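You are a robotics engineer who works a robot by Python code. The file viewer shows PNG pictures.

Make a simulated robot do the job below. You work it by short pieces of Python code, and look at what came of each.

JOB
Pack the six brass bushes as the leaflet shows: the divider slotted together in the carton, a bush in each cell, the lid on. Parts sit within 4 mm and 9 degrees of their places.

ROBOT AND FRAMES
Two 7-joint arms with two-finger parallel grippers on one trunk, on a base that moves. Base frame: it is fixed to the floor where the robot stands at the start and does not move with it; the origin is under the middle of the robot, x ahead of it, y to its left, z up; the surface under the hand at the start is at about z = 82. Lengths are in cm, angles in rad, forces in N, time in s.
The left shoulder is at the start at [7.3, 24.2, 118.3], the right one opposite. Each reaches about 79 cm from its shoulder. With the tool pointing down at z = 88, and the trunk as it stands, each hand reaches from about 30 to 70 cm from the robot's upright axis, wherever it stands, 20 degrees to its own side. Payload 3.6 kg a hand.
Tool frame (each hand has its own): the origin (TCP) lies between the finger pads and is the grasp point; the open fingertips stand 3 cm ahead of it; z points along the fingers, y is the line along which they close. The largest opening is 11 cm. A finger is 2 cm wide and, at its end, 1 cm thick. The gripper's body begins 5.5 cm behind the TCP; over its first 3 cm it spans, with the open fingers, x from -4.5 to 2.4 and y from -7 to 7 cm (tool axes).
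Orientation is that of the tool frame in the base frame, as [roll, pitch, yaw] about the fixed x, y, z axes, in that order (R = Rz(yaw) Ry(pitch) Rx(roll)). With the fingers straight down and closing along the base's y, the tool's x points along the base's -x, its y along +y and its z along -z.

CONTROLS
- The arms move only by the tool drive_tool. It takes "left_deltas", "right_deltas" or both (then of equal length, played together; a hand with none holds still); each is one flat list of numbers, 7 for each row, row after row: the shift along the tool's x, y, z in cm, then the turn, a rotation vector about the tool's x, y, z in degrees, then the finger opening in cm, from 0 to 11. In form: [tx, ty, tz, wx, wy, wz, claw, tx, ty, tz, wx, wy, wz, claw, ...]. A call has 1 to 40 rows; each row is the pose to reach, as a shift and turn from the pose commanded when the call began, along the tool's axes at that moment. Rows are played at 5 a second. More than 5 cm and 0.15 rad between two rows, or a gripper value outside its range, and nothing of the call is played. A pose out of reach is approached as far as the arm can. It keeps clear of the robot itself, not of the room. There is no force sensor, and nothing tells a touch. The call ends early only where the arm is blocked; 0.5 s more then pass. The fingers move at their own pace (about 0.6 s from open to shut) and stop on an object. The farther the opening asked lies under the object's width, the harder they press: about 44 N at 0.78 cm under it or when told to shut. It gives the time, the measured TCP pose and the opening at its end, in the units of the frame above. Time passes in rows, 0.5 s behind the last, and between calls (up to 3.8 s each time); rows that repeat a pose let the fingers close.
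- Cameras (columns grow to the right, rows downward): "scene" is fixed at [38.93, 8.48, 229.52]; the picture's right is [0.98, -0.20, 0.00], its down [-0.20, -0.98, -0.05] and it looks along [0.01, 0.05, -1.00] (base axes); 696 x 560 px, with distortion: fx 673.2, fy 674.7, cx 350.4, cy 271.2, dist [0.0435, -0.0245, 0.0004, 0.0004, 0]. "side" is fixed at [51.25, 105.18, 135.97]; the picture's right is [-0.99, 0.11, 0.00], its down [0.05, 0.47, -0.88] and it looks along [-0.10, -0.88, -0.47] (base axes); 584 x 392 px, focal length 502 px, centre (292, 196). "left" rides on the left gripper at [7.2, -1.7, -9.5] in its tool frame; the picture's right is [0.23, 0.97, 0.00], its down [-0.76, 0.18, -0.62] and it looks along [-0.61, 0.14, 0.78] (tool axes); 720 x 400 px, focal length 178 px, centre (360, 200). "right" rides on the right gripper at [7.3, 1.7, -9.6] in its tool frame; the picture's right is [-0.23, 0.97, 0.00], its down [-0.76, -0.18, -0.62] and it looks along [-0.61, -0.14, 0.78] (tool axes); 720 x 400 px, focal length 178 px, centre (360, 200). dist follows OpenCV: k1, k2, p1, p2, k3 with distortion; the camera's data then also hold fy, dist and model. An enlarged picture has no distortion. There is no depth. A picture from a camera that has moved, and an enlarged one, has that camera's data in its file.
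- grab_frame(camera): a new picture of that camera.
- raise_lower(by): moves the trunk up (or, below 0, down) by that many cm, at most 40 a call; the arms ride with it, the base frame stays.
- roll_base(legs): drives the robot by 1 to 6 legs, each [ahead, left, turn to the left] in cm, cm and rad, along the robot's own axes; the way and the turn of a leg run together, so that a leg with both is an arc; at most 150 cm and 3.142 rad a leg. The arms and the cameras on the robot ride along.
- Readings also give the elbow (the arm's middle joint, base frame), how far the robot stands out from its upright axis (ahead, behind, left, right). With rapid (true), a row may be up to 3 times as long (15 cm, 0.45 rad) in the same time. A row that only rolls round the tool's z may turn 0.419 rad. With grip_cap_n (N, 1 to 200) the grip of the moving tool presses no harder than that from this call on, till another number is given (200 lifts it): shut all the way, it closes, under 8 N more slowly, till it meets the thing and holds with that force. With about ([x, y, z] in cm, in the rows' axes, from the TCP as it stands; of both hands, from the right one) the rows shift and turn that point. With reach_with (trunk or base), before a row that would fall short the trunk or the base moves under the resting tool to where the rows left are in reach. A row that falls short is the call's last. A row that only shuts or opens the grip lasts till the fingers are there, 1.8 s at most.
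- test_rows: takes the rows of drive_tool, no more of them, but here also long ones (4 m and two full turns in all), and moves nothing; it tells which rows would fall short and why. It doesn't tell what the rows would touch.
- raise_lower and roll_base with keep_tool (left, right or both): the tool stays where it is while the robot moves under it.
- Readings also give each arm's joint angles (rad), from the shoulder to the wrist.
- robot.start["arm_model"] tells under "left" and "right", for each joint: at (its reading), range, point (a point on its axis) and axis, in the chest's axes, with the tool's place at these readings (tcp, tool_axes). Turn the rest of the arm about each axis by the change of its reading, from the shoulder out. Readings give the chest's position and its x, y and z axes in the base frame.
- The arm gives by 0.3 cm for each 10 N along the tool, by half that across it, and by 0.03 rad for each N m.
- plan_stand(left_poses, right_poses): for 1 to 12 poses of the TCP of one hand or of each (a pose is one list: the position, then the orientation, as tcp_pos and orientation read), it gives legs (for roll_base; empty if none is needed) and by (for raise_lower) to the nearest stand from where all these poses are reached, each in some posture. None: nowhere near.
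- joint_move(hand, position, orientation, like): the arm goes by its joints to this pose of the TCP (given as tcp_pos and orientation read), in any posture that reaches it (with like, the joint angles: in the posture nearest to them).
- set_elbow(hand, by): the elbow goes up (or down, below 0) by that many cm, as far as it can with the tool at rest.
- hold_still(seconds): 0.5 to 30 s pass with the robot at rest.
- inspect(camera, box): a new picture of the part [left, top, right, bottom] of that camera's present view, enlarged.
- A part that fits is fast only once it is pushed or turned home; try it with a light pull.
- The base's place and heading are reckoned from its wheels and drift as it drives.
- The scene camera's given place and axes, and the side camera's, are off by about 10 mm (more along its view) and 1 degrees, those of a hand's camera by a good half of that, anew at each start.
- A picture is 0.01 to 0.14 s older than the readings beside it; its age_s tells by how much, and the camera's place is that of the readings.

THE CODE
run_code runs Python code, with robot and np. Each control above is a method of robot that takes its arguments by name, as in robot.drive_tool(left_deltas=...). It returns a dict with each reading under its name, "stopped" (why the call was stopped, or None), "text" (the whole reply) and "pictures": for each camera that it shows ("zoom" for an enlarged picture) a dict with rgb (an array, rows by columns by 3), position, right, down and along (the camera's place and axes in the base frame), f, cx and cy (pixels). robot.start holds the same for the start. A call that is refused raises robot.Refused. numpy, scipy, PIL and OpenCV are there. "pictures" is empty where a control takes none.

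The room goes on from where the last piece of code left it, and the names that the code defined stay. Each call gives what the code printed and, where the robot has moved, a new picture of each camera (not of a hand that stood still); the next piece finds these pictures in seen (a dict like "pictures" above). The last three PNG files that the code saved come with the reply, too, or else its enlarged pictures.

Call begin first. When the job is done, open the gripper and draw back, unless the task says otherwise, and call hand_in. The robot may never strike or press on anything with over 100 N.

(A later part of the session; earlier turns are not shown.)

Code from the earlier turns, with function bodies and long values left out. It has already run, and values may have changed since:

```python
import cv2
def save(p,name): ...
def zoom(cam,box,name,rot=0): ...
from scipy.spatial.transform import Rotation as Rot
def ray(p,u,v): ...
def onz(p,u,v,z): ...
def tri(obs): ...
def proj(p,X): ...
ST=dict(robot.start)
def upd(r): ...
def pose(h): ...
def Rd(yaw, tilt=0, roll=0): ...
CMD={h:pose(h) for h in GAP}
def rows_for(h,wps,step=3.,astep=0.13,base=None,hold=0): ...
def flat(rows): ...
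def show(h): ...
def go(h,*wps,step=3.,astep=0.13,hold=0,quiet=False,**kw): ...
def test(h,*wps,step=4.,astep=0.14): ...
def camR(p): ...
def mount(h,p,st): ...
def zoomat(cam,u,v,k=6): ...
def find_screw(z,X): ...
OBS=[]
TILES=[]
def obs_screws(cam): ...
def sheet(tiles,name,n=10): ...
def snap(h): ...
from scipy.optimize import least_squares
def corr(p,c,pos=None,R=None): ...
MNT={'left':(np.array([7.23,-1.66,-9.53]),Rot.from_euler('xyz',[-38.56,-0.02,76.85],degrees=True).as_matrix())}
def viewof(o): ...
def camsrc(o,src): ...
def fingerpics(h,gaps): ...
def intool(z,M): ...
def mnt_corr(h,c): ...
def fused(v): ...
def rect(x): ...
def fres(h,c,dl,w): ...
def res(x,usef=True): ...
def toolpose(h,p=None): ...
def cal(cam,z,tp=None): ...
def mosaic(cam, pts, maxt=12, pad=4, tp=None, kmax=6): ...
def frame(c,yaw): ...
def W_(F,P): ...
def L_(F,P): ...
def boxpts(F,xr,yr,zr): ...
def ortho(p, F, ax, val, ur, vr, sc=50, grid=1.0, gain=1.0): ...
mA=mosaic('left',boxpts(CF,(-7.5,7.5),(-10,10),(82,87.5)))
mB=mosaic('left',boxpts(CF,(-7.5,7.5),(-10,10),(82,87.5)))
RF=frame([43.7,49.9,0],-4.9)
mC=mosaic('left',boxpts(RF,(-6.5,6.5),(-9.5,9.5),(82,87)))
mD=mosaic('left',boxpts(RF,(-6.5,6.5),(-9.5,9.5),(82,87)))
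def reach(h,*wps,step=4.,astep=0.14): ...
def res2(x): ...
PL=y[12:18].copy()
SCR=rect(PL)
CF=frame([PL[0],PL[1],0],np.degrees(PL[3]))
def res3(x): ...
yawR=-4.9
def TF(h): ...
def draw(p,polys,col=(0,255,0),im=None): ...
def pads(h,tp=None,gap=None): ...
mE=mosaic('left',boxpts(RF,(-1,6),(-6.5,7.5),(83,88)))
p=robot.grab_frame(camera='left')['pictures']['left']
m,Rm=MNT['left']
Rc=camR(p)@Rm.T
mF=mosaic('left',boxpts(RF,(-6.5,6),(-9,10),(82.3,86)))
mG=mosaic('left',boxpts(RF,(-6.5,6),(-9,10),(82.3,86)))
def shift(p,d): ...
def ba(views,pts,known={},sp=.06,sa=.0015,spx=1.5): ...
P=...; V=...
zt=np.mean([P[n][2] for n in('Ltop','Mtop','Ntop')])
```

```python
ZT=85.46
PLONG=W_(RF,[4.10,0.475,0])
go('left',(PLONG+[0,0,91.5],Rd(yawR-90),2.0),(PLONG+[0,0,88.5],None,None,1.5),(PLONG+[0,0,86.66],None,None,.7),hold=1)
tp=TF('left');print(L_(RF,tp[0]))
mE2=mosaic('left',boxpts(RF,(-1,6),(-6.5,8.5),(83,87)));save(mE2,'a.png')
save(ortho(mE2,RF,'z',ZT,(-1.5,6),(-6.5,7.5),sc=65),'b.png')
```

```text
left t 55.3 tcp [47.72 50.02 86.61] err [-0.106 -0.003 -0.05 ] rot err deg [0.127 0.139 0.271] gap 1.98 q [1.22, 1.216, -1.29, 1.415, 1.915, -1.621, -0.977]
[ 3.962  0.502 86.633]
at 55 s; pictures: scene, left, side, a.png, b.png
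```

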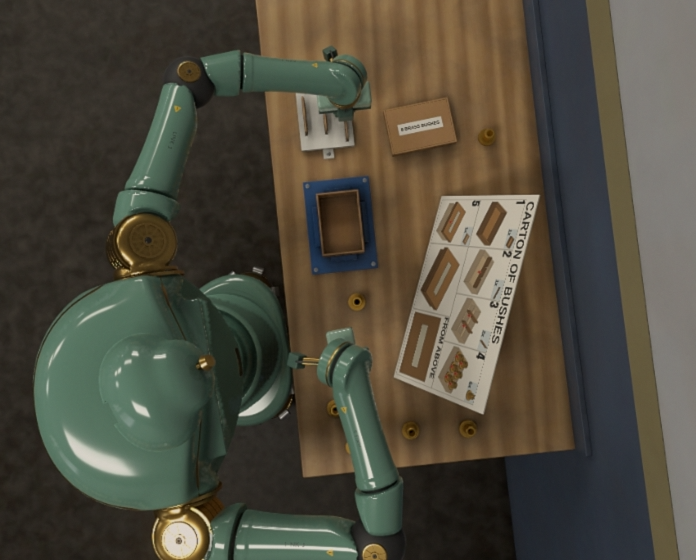

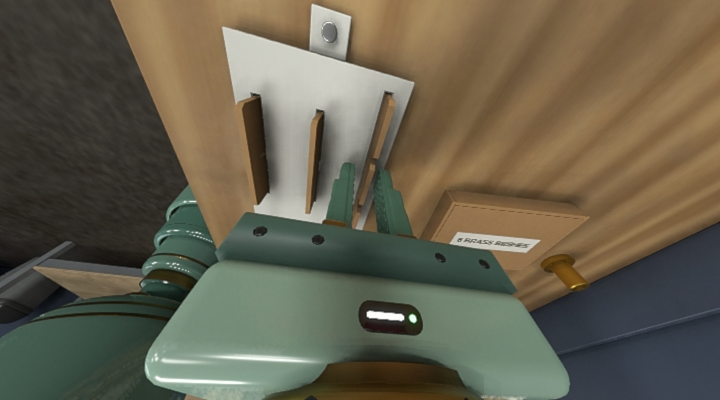

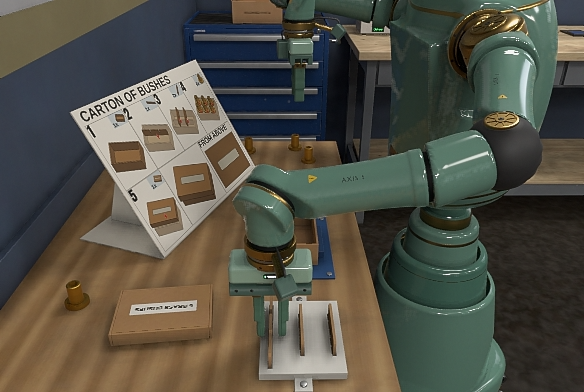

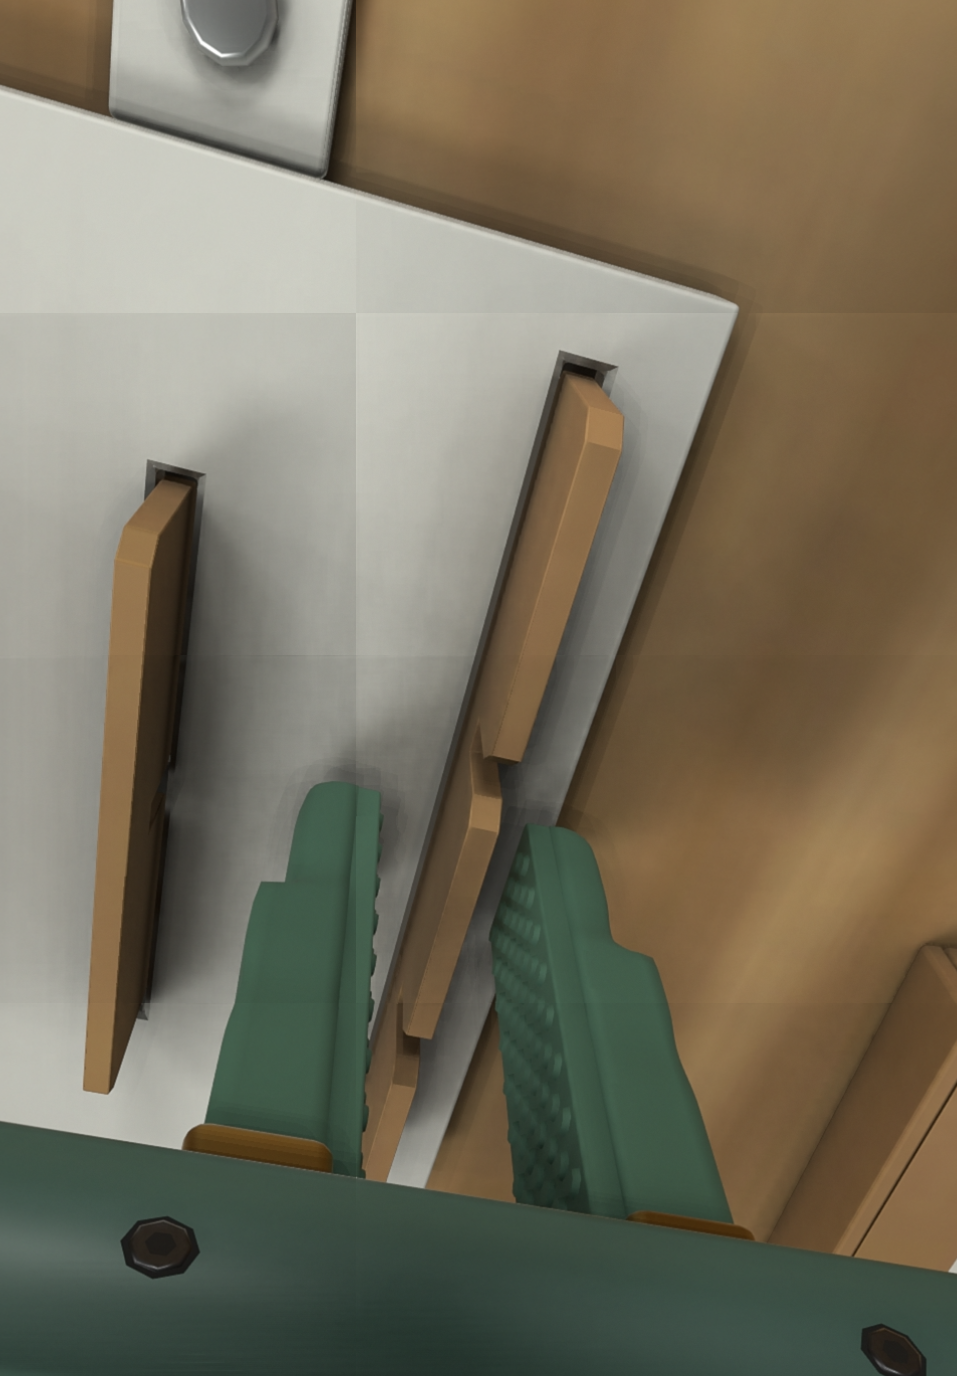

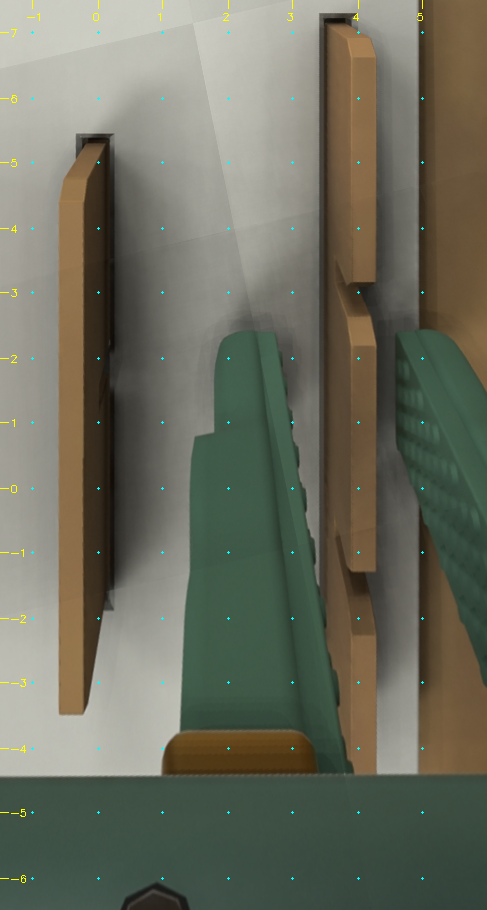

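```python
def nudge(h,d,dyaw=0,gap=None,hold=1,step=1.,**kw):
    p,R=CMD[h];return go(h,(p+np.array(d,float),Rot.from_euler('z',dyaw,degrees=True).as_matrix()@R,gap),hold=hold,step=step,**kw)
nudge('left',RF[1]@[.12,-.03,0],-.15,gap=1.0)
nudge('left',[0,0,0],gap=0,hold=2,grip_cap_n=30)
tp=TF('left');print(L_(RF,tp[0]))
mE3=mosaic('left',boxpts(RF,(1,6),(-6.5,8.5),(83,87)),tp=tp);o1=ortho(mE3,RF,'z',ZT,(2.5,6),(-6.5,7.5),sc=65);tpG=tp
nudge('left',[0,0,1.5],step=.5,hold=0);nudge('left',[0,0,6],step=2)
tp=TF('left')
def TFR(tp): # frame riding with the tool that equalled RF at the grasp
    R=tp[1]@tpG[1].T;return (tp[0]+R@(RF[0]-tpG[0]),R@RF[1])
F=TFR(tp);mH=mosaic('left',boxpts(F,(1,6),(-6.5,8.5),(82,87)),tp=tp);save(mH,'a.png')
save(np.hstack([o1,ortho(mH,F,'z',ZT,(2.5,6),(-6.5,7.5),sc=65)]),'b.png')
sH=mosaic('side',boxpts(F,(0,8),(-7,8),(81,88)));save(sH,'c.png')
```

```text
left t 55.8 tcp [47.8  50.12 86.62] err [-0.143  0.137 -0.04 ] rot err deg [0.013 0.148 0.421] gap 0.97 q [1.223, 1.211, -1.288, 1.41, 1.916, -1.625, -0.979]
left t 56.8 tcp [47.8  50.07 86.62] err [-0.143  0.087 -0.04 ] rot err deg [ 0.07   0.143 -0.038] gap 0.31 q [1.222, 1.211, -1.288, 1.41, 1.915, -1.625, -0.983]
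[ 4.127  0.474 86.688]
left t 57.7 tcp [47.81 49.91 88.23] err [-0.133 -0.073  0.07 ] rot err deg [ 0.08   0.257 -0.038] gap 0.31 q [1.246, 1.222, -1.279, 1.426, 1.941, -1.67, -0.962]
left t 58.9 tcp [47.76 50.   94.16] err [-0.183  0.017  0.   ] rot err deg [ 0.07   0.143 -0.038] gap 0.31 q [1.356, 1.262, -1.246, 1.484, 2.058, -1.866, -0.86]
at 59 s; pictures: scene, left, side, a.png, b.png, c.png
```

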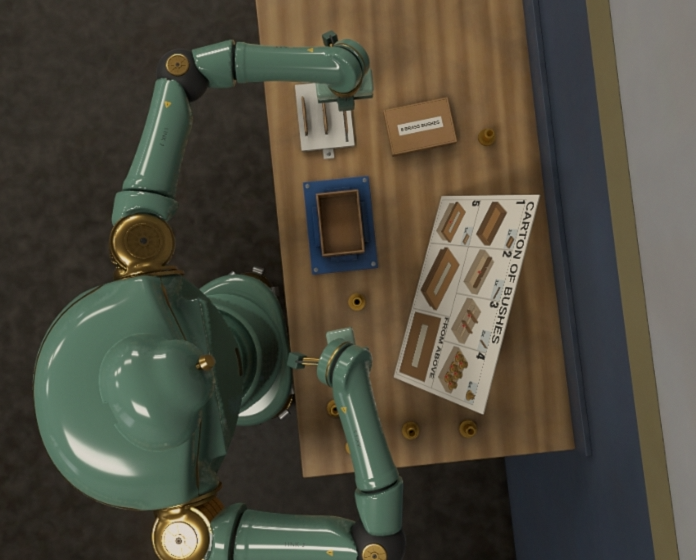

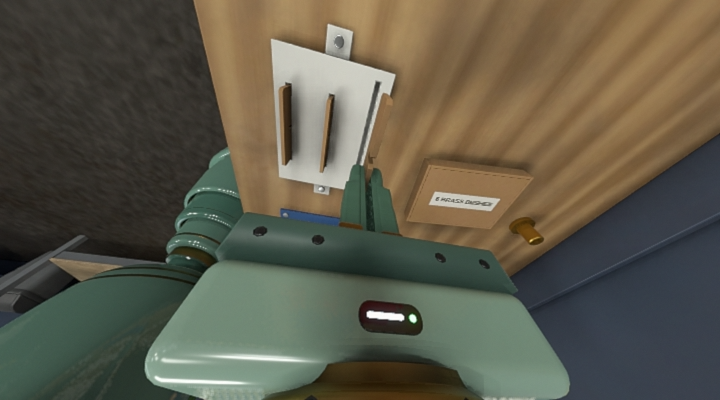

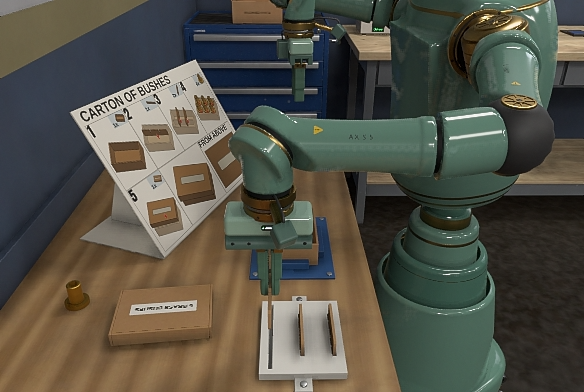

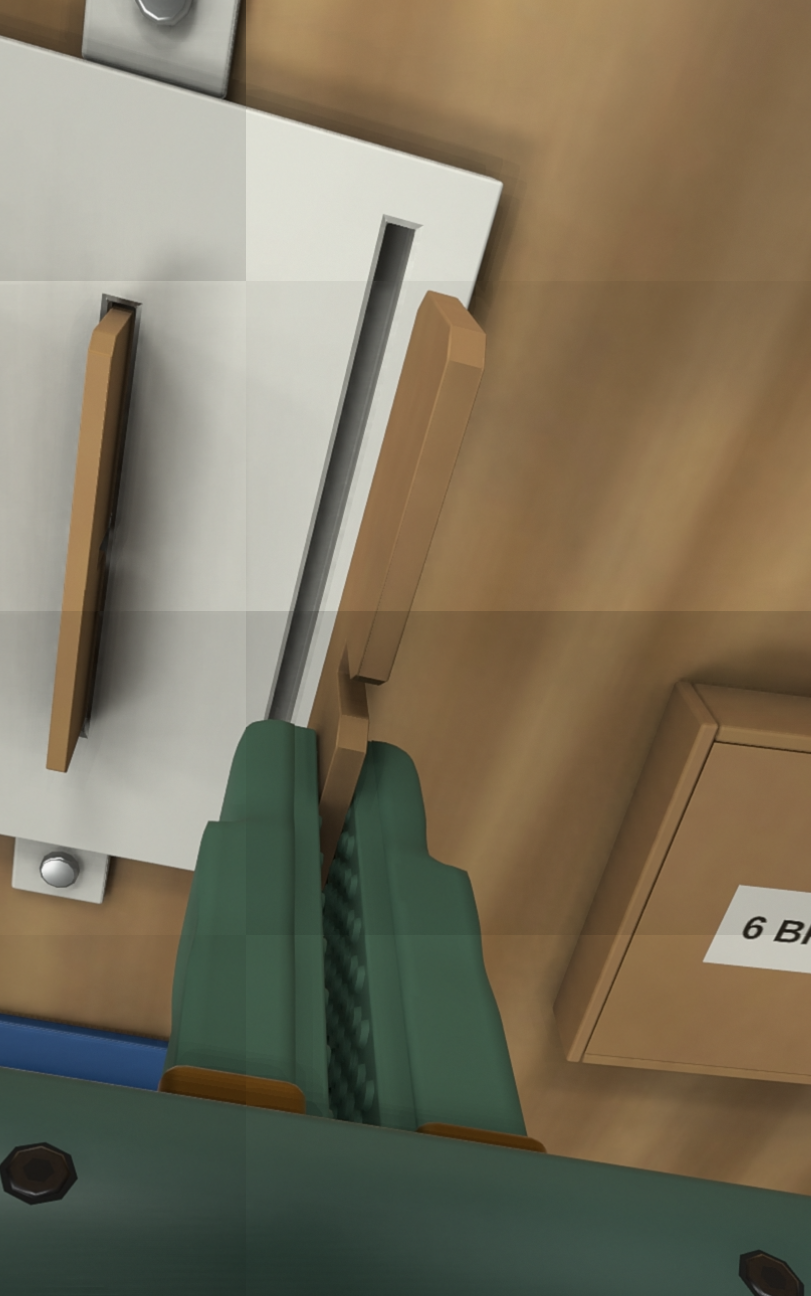

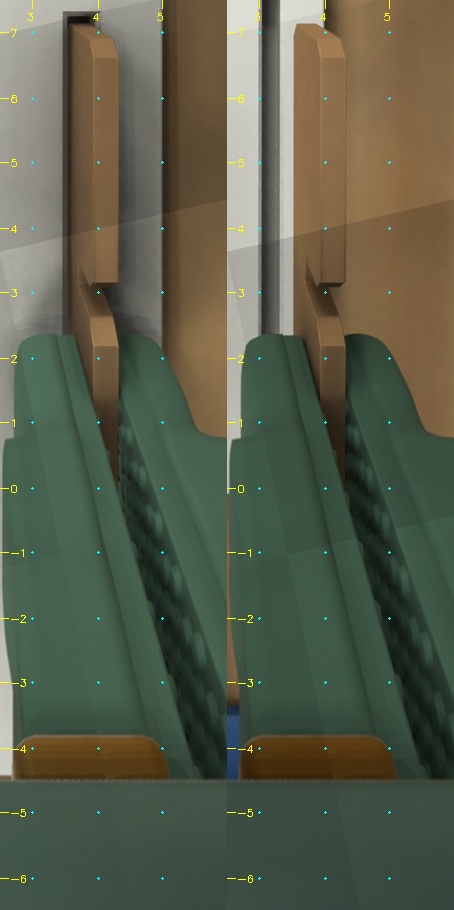

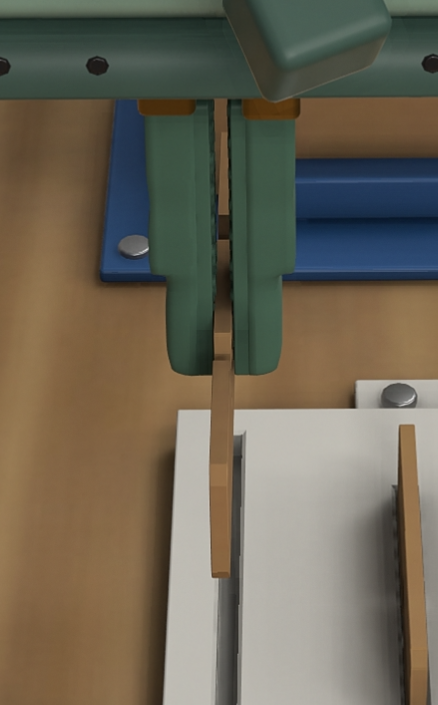

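```python
yawC=np.degrees(PL[3])
def vispose(h,pr=True):
    n0=len(OBS);got=obs_screws(h);t,R=toolpose(h);oo=OBS[n0:];del OBS[n0:];del TILES[n0:]
    def f(d):
        t2=t+d[:3];R2=Rot.from_rotvec(d[3:]).as_matrix()@R
        return np.concatenate([d/np.array([.06]*3+[.0012]*3)]+[(proj(cal(h,o[2],(t2,R2)),SCR[o[1]])[0]-o[3])/.8 for o in oo])
    s=least_squares(f,np.zeros(6),loss='soft_l1');d=s.x;tp=(t+d[:3],Rot.from_rotvec(d[3:]).as_matrix()@R)
    if pr: print('vis',got,'shift',d[:3],'res',s.fun[6:].round(1),'| tcp in carton',L_(CF,tp[0]),'rot vs cmd',Rot.from_matrix(tp[1]@CMD[h][1].T).as_rotvec(degrees=True),'cmd',L_(CF,CMD[h][0]))
    return tp
go('left',([47.5,48,96],),(W_(CF,[0,0,96]),Rd(yawC-90)),(W_(CF,[0,0,92]),None,None,1.5),hold=1)
tp=vispose('left')
mI=mosaic('left',boxpts(CF,(-7,7),(-10,10),(82.4,91)),tp=tp);save(mI,'a.png')
save(ortho(mI,CF,'z',86.87,(-6,6),(-8,8),sc=60),'b.png')
F=TFR(tp)
rI=mosaic('right',boxpts(CF,(-5,5),(-7,7),(82.4,93)));sI=mosaic('side',boxpts(CF,(-5,5),(-7,7),(82.4,93)))
h_=max(rI['rgb'].shape[0],sI['rgb'].shape[0]);pad=lambda a,h_:np.pad(a,((0,h_-a.shape[0]),(0,0),(0,0)))
save(np.hstack([pad(rI['rgb'],h_),pad(sI['rgb'],h_)]),'c.png')
```

```text
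left t 61.7 tcp [42.05 25.4  92.06] err [-0.165 -0.01   0.06 ] rot err deg [ 0.07   0.143 -0.119] gap 0.31 q [1.379, 1.009, -1.405, 2.075, 1.957, -1.883, -0.002]
vis [0, 2] shift [ 0.093  0.059 -0.024] res [ 0.1 -0.   0.2 -0.2] | tcp in carton [-0.036  0.102 91.962] rot vs cmd [ 0.077  0.074 -0.101] cmd [ 0.  0. 92.]
at 62 s; pictures: scene, left, side, a.png, b.png, c.png
```

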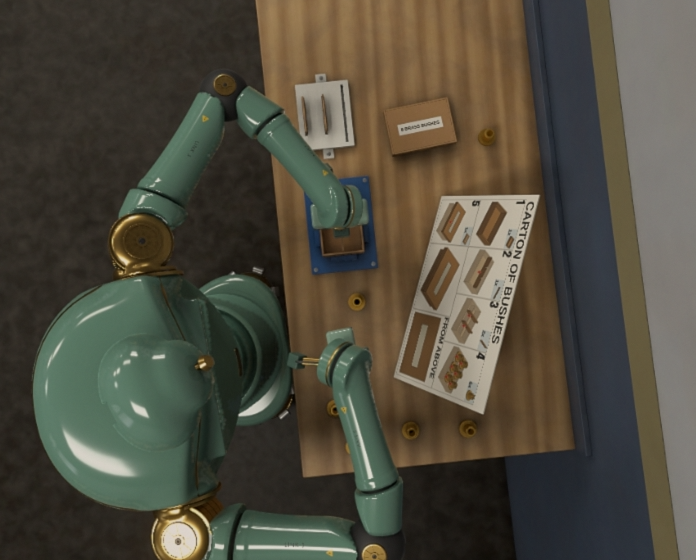

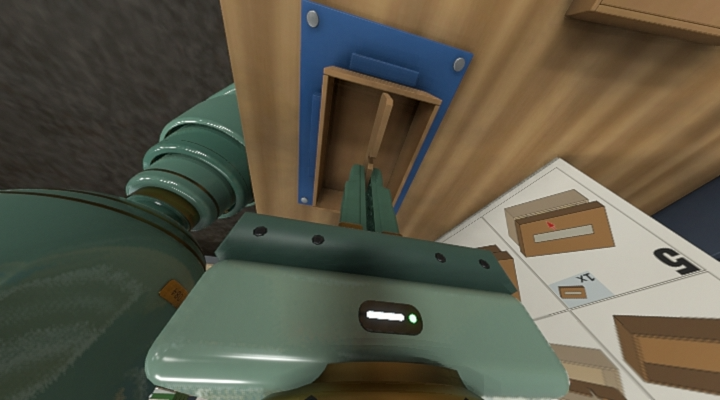

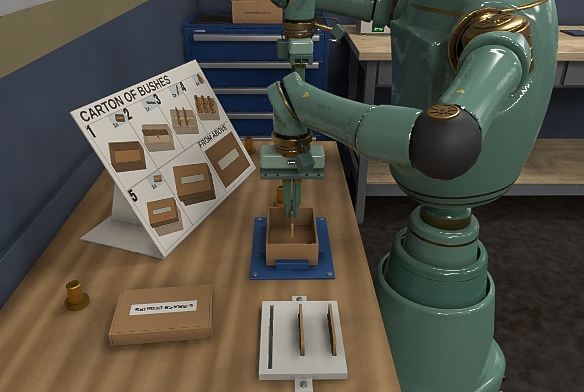

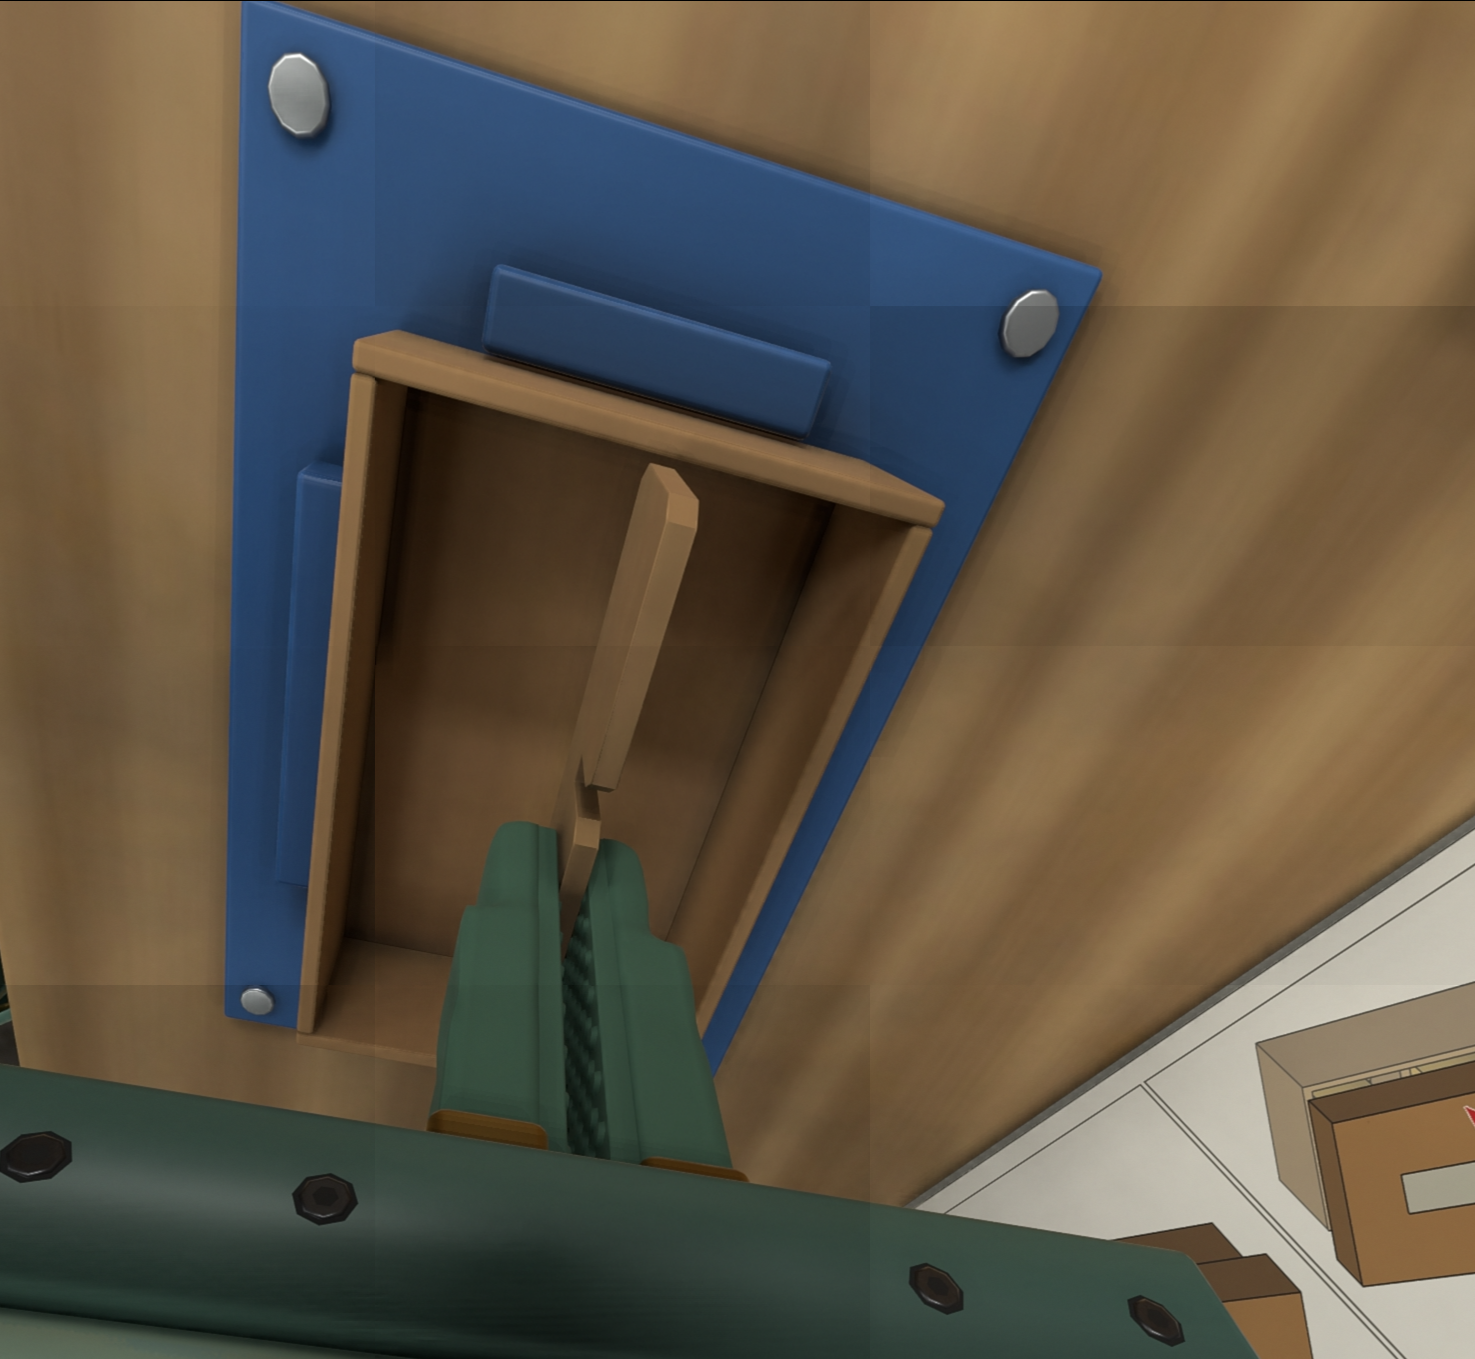

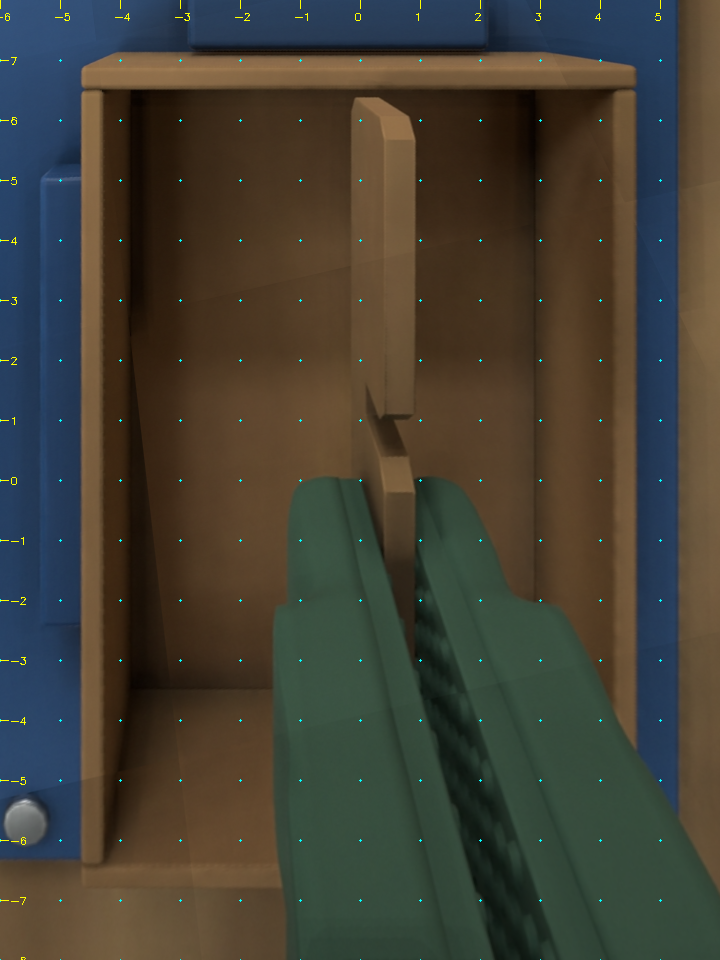

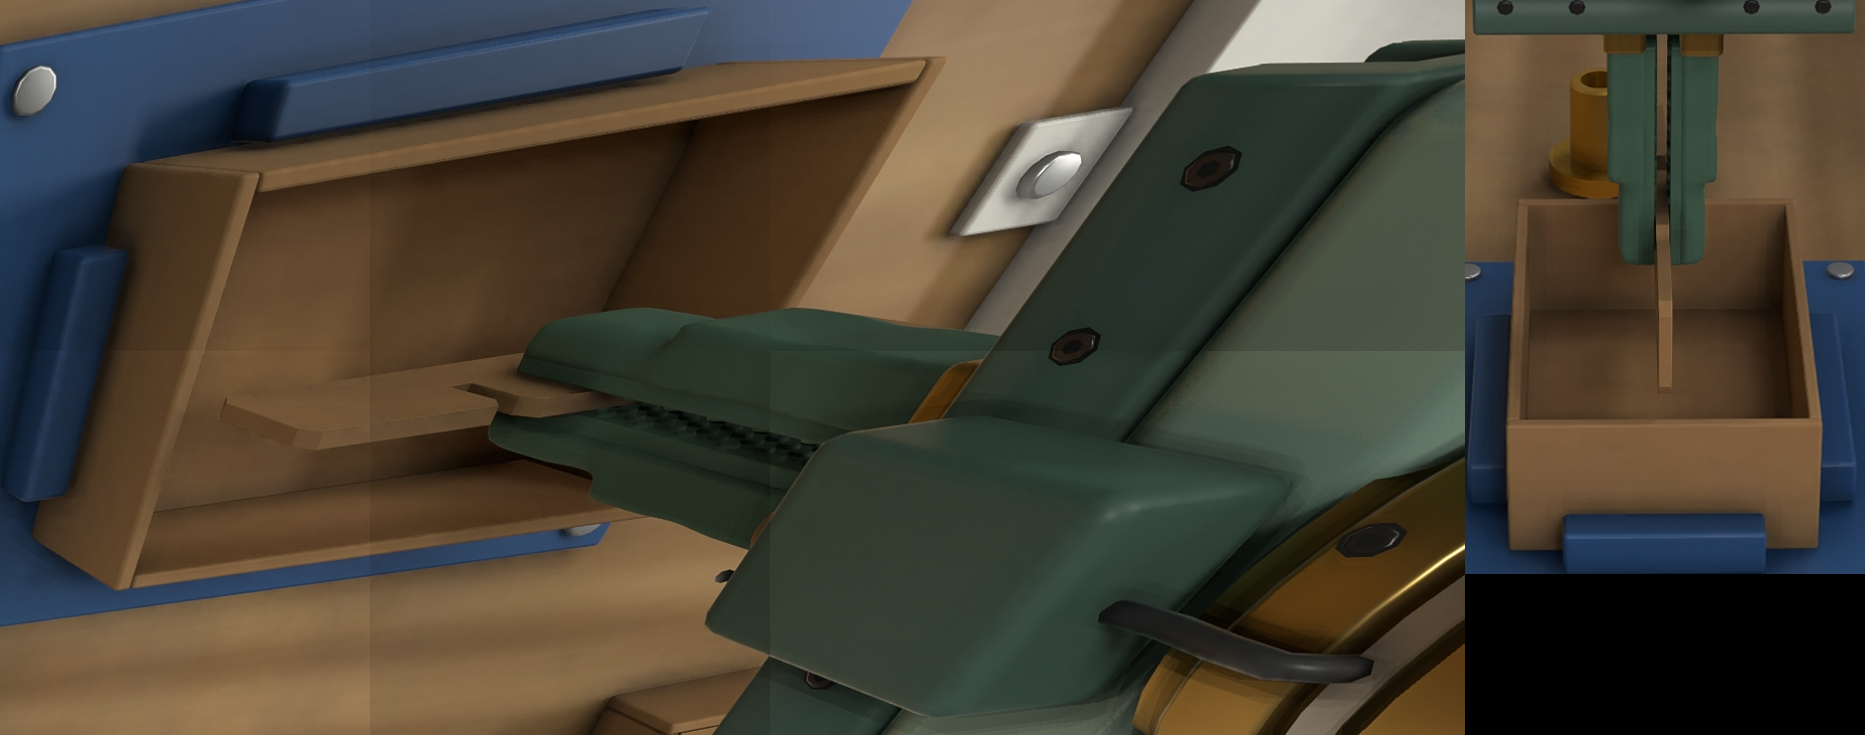

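```python
V2,P2=ba(dict(A=mA,B=mB,I=mI,R=rI),{
 's0':dict(A=(1029,56),B=(998,1039),I=(1030,323)),'s1':dict(A=(594,1051),B=(236,873)),'s2':dict(A=(109,948),B=(216,99),I=(257,1000),R=(35,91)),'s3':dict(B=(1287,434),I=(298,94)),
 'i++':dict(A=(908,238),B=(950,1023),I=(914,524)),'i+-':dict(A=(585,1014),B=(324,886),R=(137,572)),'i--':dict(A=(197,928),B=(339,329),I=(312,1032),R=(260,192)),'i-+':dict(A=(336,42),B=(1158,563),I=(376,379),R=(917,80)),
 'f++':dict(A=(812,256),B=(922,937)),'f+-':dict(A=(556,934),B=(373,812)),'f--':dict(A=(217,858),I=(345,938)),'f-+':dict(A=(340,102),R=(697,122))},known={'s%d'%i:SCR[i] for i in range(4)},sp=.08)
for n in P2: print(n,L_(CF,P2[n]))
a=ortho(sI,CF,'y',6.45,(-2,2),(86,92),sc=80,grid=.5);b=ortho(V2['R'],CF,'x',-0.24,(-7.5,0),(86,92),sc=80,grid=.5)
save(np.hstack([a,b]),'a.png')
```

```text
max res 23.4 shifts {'A': [0.01, 0.06, -0.0], 'B': [0.01, 0.01, -0.01], 'I': [-0.02, 0.0, -0.01], 'R': [0.05, -0.05, 0.07]}
i++ [ 4.328  6.486 86.604]
i+- [ 4.237 -6.447 86.831]
i-- [-4.296 -6.434 86.796]
i-+ [-4.327  6.487 86.761]
f++ [ 4.17   6.465 82.832]
f+- [ 4.25  -6.455 82.711]
f-- [-4.213 -6.413 82.881]
f-+ [-4.238  6.54  82.162]
at 62 s; pictures: a.png
```

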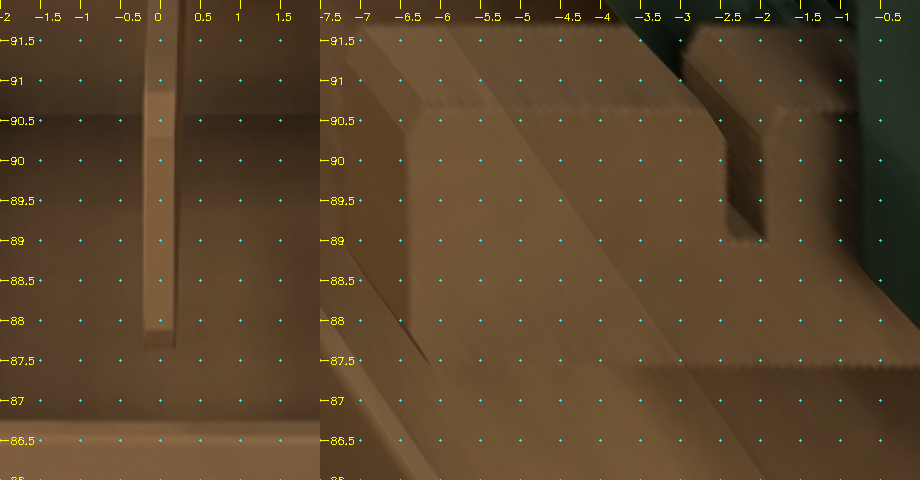

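```python
def find_screw(z,X):
    im=z['rgb'].astype(np.float32);im=cv2.GaussianBlur(im,(0,0),1.0)
    blue=((im[...,2]-im[...,0])/(im[...,2]+im[...,0]+10))
    m=(blue<0.2).astype(np.uint8)
    n,lab,stt,cen=cv2.connectedComponentsWithStats(m,connectivity=4)
    uv=proj(z,X)[0];th=np.linspace(0,2*np.pi,24,endpoint=False)
    ring=np.vstack([X+np.c_[.4*np.cos(th),.4*np.sin(th),0*th+dz] for dz in(-.05,.05)]);A=cv2.contourArea(cv2.convexHull(proj(z,ring).astype(np.float32)))
    best=None;H,W=m.shape
    for i in range(1,n):
        x,y,w,h,a=stt[i]
        if x==0 or y==0 or x+w>=W or y+h>=H or a<0.65*A or a>1.5*A: continue
        cs,_=cv2.findContours((lab==i).astype(np.uint8),cv2.RETR_EXTERNAL,cv2.CHAIN_APPROX_NONE)
        hull=cv2.convexHull(cs[0]);M=cv2.moments(hull);c=np.array([M['m10'],M['m01']])/M['m00']
        e=np.linalg.norm(c-uv)
        if best is None or e<best[0]: best=(e,c,hull)
    return best
def cn(h,d,**kw): return nudge(h,CF[1]@np.array(d,float),**kw)
cn('left',[.03,-.08,-.6],dyaw=.1,step=.3);tp=vispose('left')
e=np.array([0,.02])-L_(CF,tp[0])[:2]
cn('left',[*(e*.7),-1.2],step=.3);tp=vispose('left')
mI=mosaic('left',boxpts(CF,(-5,5),(-7,8),(82.4,89)),tp=tp);save(ortho(mI,CF,'z',86.8,(-5,5),(-8,8),sc=60),'a.png')
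rI=mosaic('right',boxpts(CF,(-5,5),(-7,7),(82.4,90)));save(rI,'b.png')
```

```text
left t 62.9 tcp [42.24 25.37 91.37] err [ 0.002  0.042 -0.03 ] rot err deg [ 0.07   0.143 -0.219] gap 0.31 q [1.365, 1.002, -1.407, 2.068, 1.936, -1.871, -0.009]
vis [0, 2] shift [0.013 0.042 0.018] res [ 0.1 -0.  -0.1 -0. ] | tcp in carton [ 0.035  0.008 91.34 ] rot vs cmd [ 0.06   0.142 -0.191] cmd [ 0.03 -0.08 91.4 ]
left t 64.2 tcp [42.19 25.34 90.25] err [-0.024  0.002  0.05 ] rot err deg [ 0.07   0.143 -0.219] gap 0.31 q [1.335, 0.998, -1.408, 2.059, 1.895, -1.845, -0.026]
vis [0, 2] shift [ 0.043  0.081 -0.078] res [-0.1 -0.1  0.4 -0.1] | tcp in carton [-0.023  0.025 90.156] rot vs cmd [ 0.079  0.16  -0.183] cmd [ 0.005 -0.072 90.2  ]
at 64 s; pictures: scene, left, side, a.png, b.png
```

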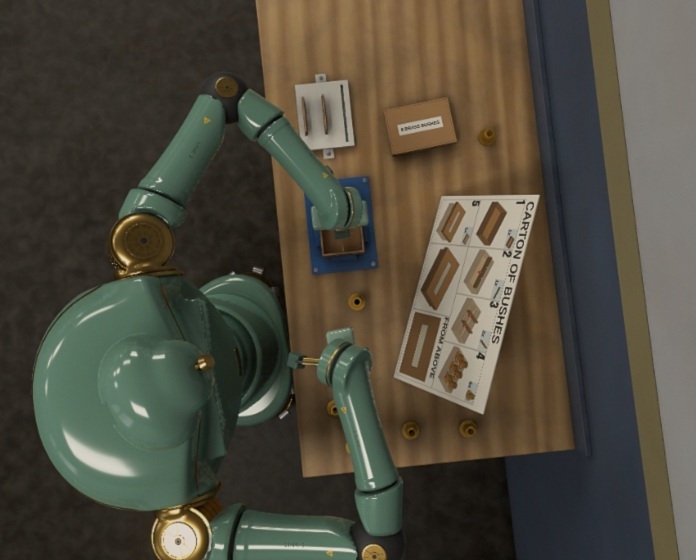

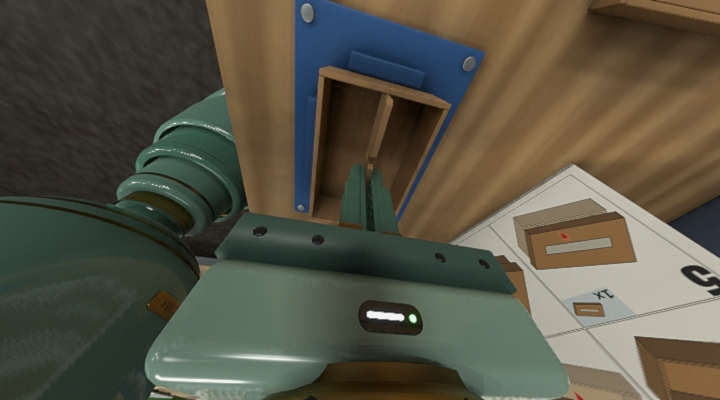

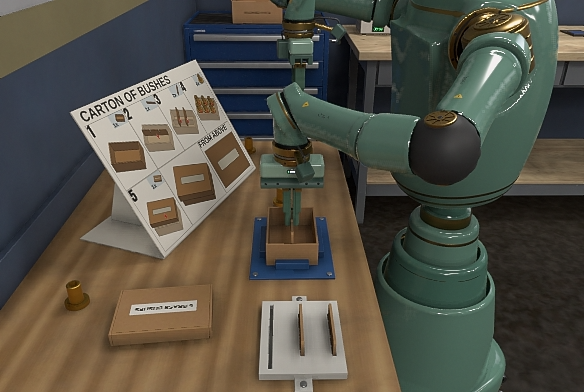

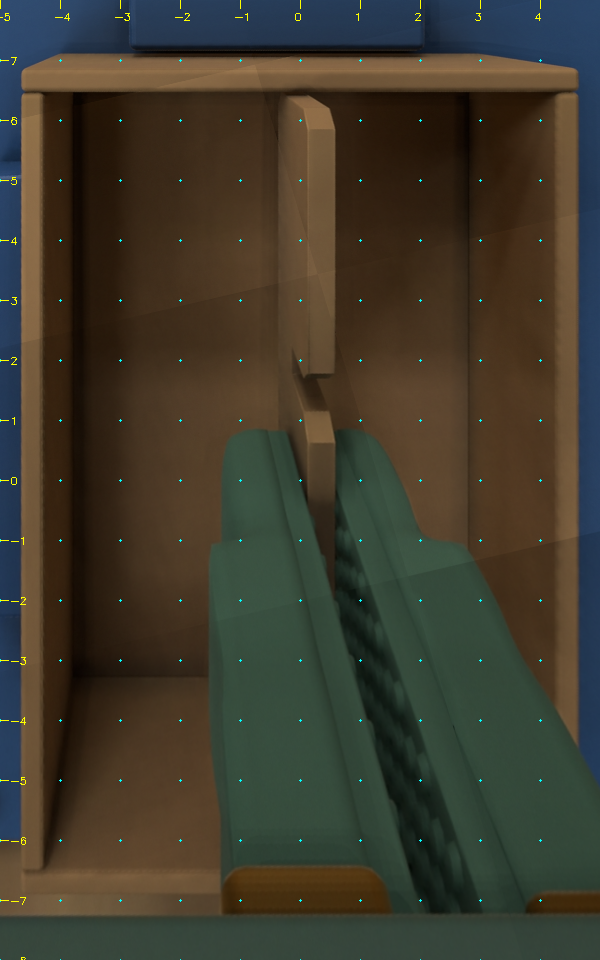

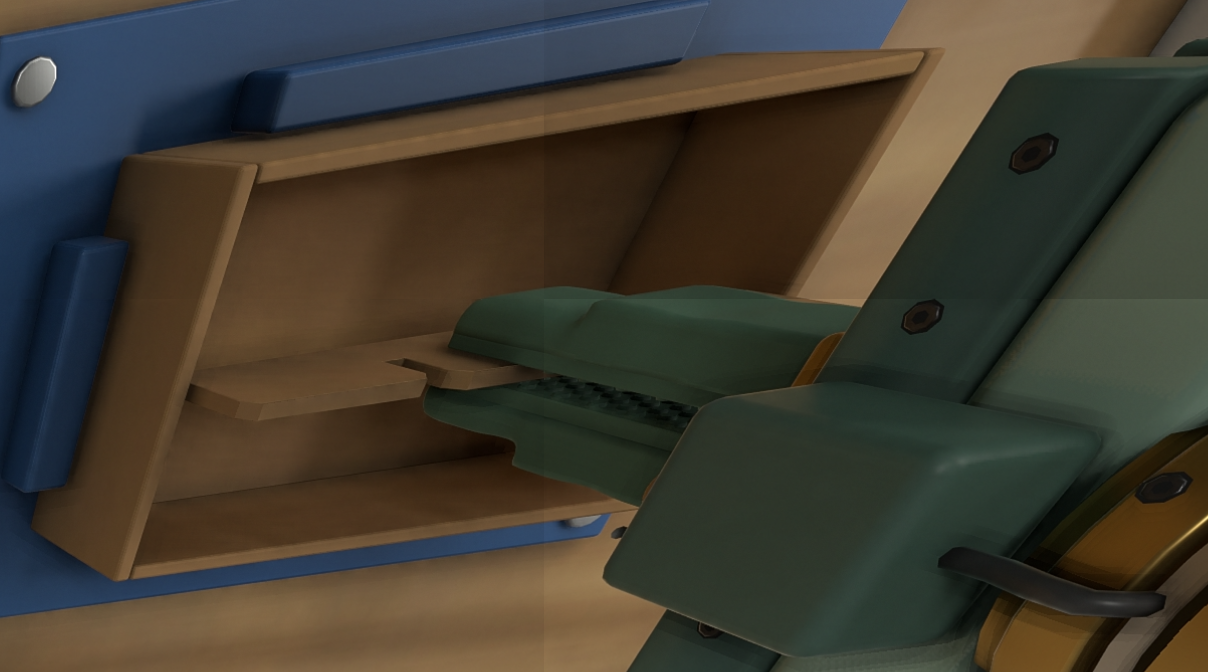

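```python
cn('left',[.02,0,-2.6],step=.5);tp=vispose('left')
for dz in(-.25,-.2,-.15):
    cn('left',[0,0,dz],step=.15);tp=vispose('left')
mI=mosaic('left',boxpts(CF,(-5,5),(-7,8),(82.4,89)),tp=tp);save(ortho(mI,CF,'z',86.0,(-5,5),(-8,8),sc=60),'a.png')
rI=mosaic('right',boxpts(CF,(-5,5),(-7,7),(82.4,90)));save(rI,'b.png')
```

```text
left t 65.7 tcp [42.22 25.43 87.68] err [-0.014  0.094  0.08 ] rot err deg [ 0.194  0.247 -0.219] gap 0.31 q [1.272, 0.983, -1.415, 2.025, 1.813, -1.791, -0.065]
vis [0] shift [ 0.022 -0.046  0.009] res [0.  0.1] | tcp in carton [-0.01   0.02  87.619] rot vs cmd [ 0.123  0.216 -0.193] cmd [ 0.025 -0.072 87.6  ]
left t 66.4 tcp [42.28 25.43 87.36] err [0.046 0.094 0.01 ] rot err deg [ 0.07   0.143 -0.219] gap 0.31 q [1.267, 0.983, -1.415, 2.023, 1.806, -1.785, -0.068]
vis [0] shift [0.052 0.038 0.026] res [ 0.1 -0. ] | tcp in carton [ 0.033  0.059 87.339] rot vs cmd [ 0.049  0.135 -0.165] cmd [ 0.025 -0.072 87.35 ]
left t 67.1 tcp [42.1  25.36 87.2 ] err [-0.134  0.024  0.05 ] rot err deg [ 0.08   0.257 -0.219] gap 0.31 q [1.264, 0.981, -1.415, 2.021, 1.801, -1.782, -0.068]
vis [0] shift [0.023 0.073 0.016] res [ 0.1 -0.1] | tcp in carton [-0.028 -0.016 87.198] rot vs cmd [ 0.096  0.196 -0.234] cmd [ 0.025 -0.072 87.15 ]
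left t 67.8 tcp [42.11 25.36 87.19] err [-0.124  0.024  0.19 ] rot err deg [ 0.08   0.257 -0.219] gap 0.31 q [1.264, 0.981, -1.415, 2.019, 1.801, -1.782, -0.07]
vis [0] shift [0.024 0.072 0.016] res [ 0.1 -0.1] | tcp in carton [-0.016 -0.015 87.193] rot vs cmd [ 0.097  0.21  -0.234] cmd [ 0.025 -0.072 87.   ]
at 68 s; pictures: scene, left, side, a.png, b.png
```

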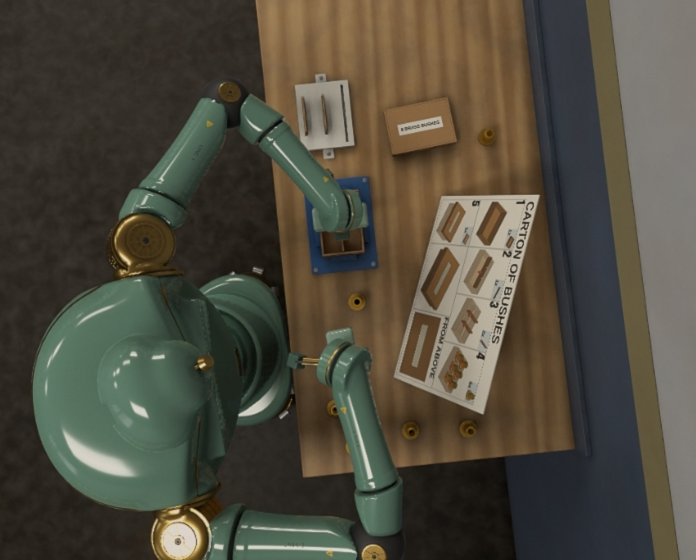

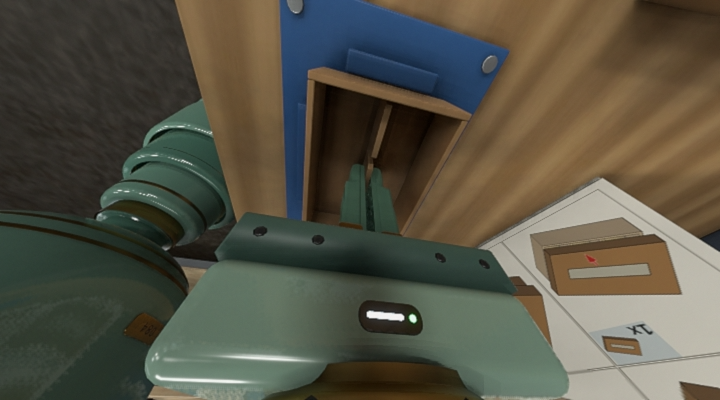

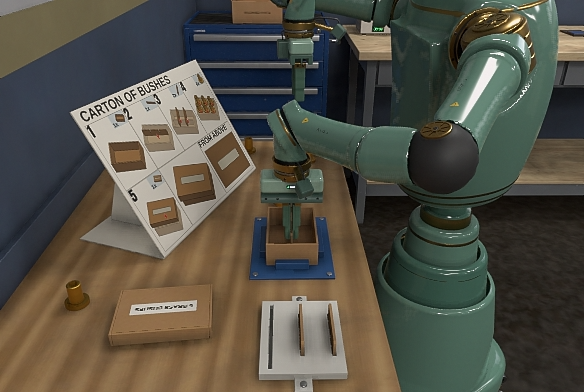

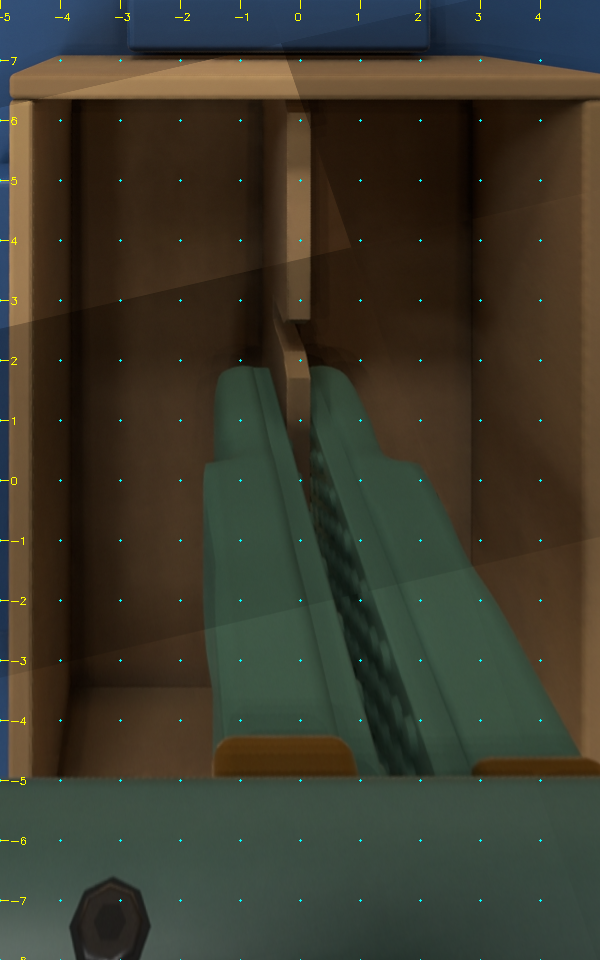

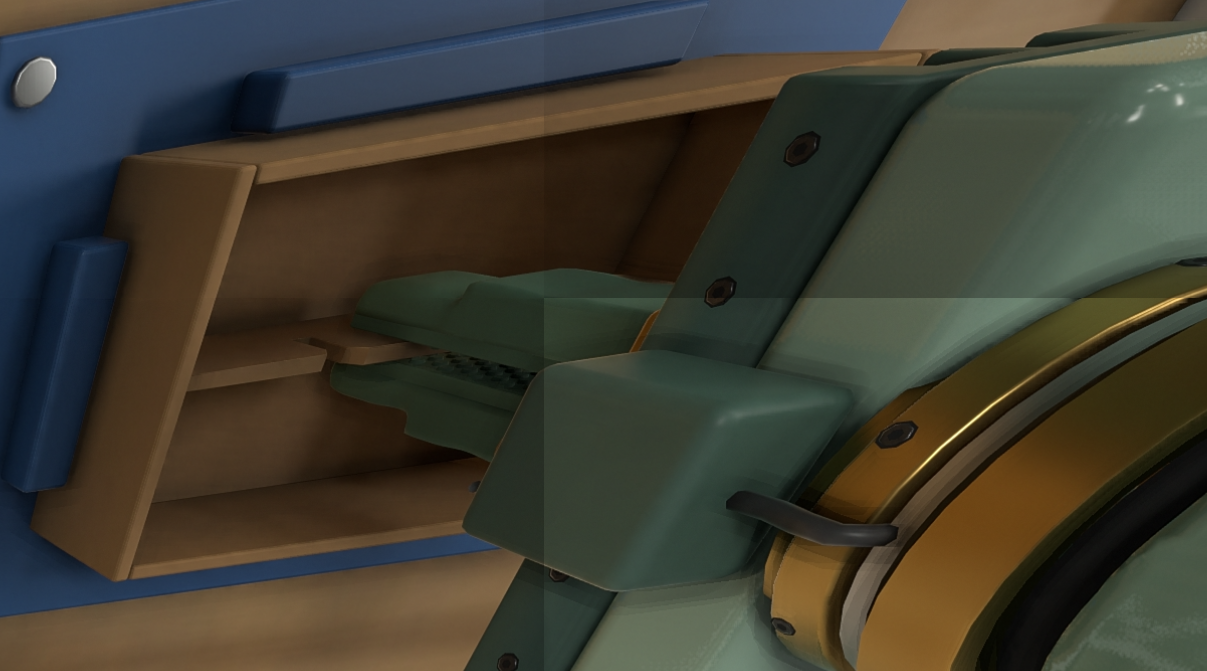

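```python
cn('left',[0,0,.13],hold=0)
cn('left',[0,0,0],gap=0.8,hold=2)
cn('left',[0,0,0],gap=2.0,hold=2)
cn('left',[0,0,6],step=1.0);tp=vispose('left')
mI=mosaic('left',boxpts(CF,(-5,5),(-7,8),(82.4,87)),tp=tp);save(ortho(mI,CF,'z',85.97,(-5,5),(-8,8),sc=60),'a.png')
PM=W_(RF,[-0.39,0.48,0])
```

```text
left t 68.5 tcp [42.14 25.36 87.2 ] err [-0.094  0.024  0.07 ] rot err deg [ 0.08   0.257 -0.219] gap 0.31 q [1.264, 0.981, -1.415, 2.019, 1.803, -1.784, -0.068]
left t 69.4 tcp [42.09 25.39 87.15] err [-0.144  0.054  0.02 ] rot err deg [ 0.08   0.257 -0.219] gap 0.84 q [1.262, 0.983, -1.415, 2.021, 1.799, -1.782, -0.07]
left t 70.4 tcp [42.19 25.29 87.15] err [-0.044 -0.046  0.02 ] rot err deg [ 0.08   0.257 -0.219] gap 2.05 q [1.262, 0.981, -1.415, 2.018, 1.799, -1.78, -0.072]
left t 72.1 tcp [42.05 25.45 93.2 ] err [-0.184  0.114  0.07 ] rot err deg [ 0.08   0.257 -0.219] gap 2.05 q [1.408, 1.011, -1.401, 2.084, 1.998, -1.909, 0.016]
vis [0, 2] shift [ 0.028  0.02  -0.   ] res [ 0.1  0.   0.  -0.1] | tcp in carton [-0.055  0.067 93.135] rot vs cmd [ 0.075  0.167 -0.152] cmd [ 0.025 -0.072 93.13 ]
at 72 s; pictures: scene, left, side, a.png
```

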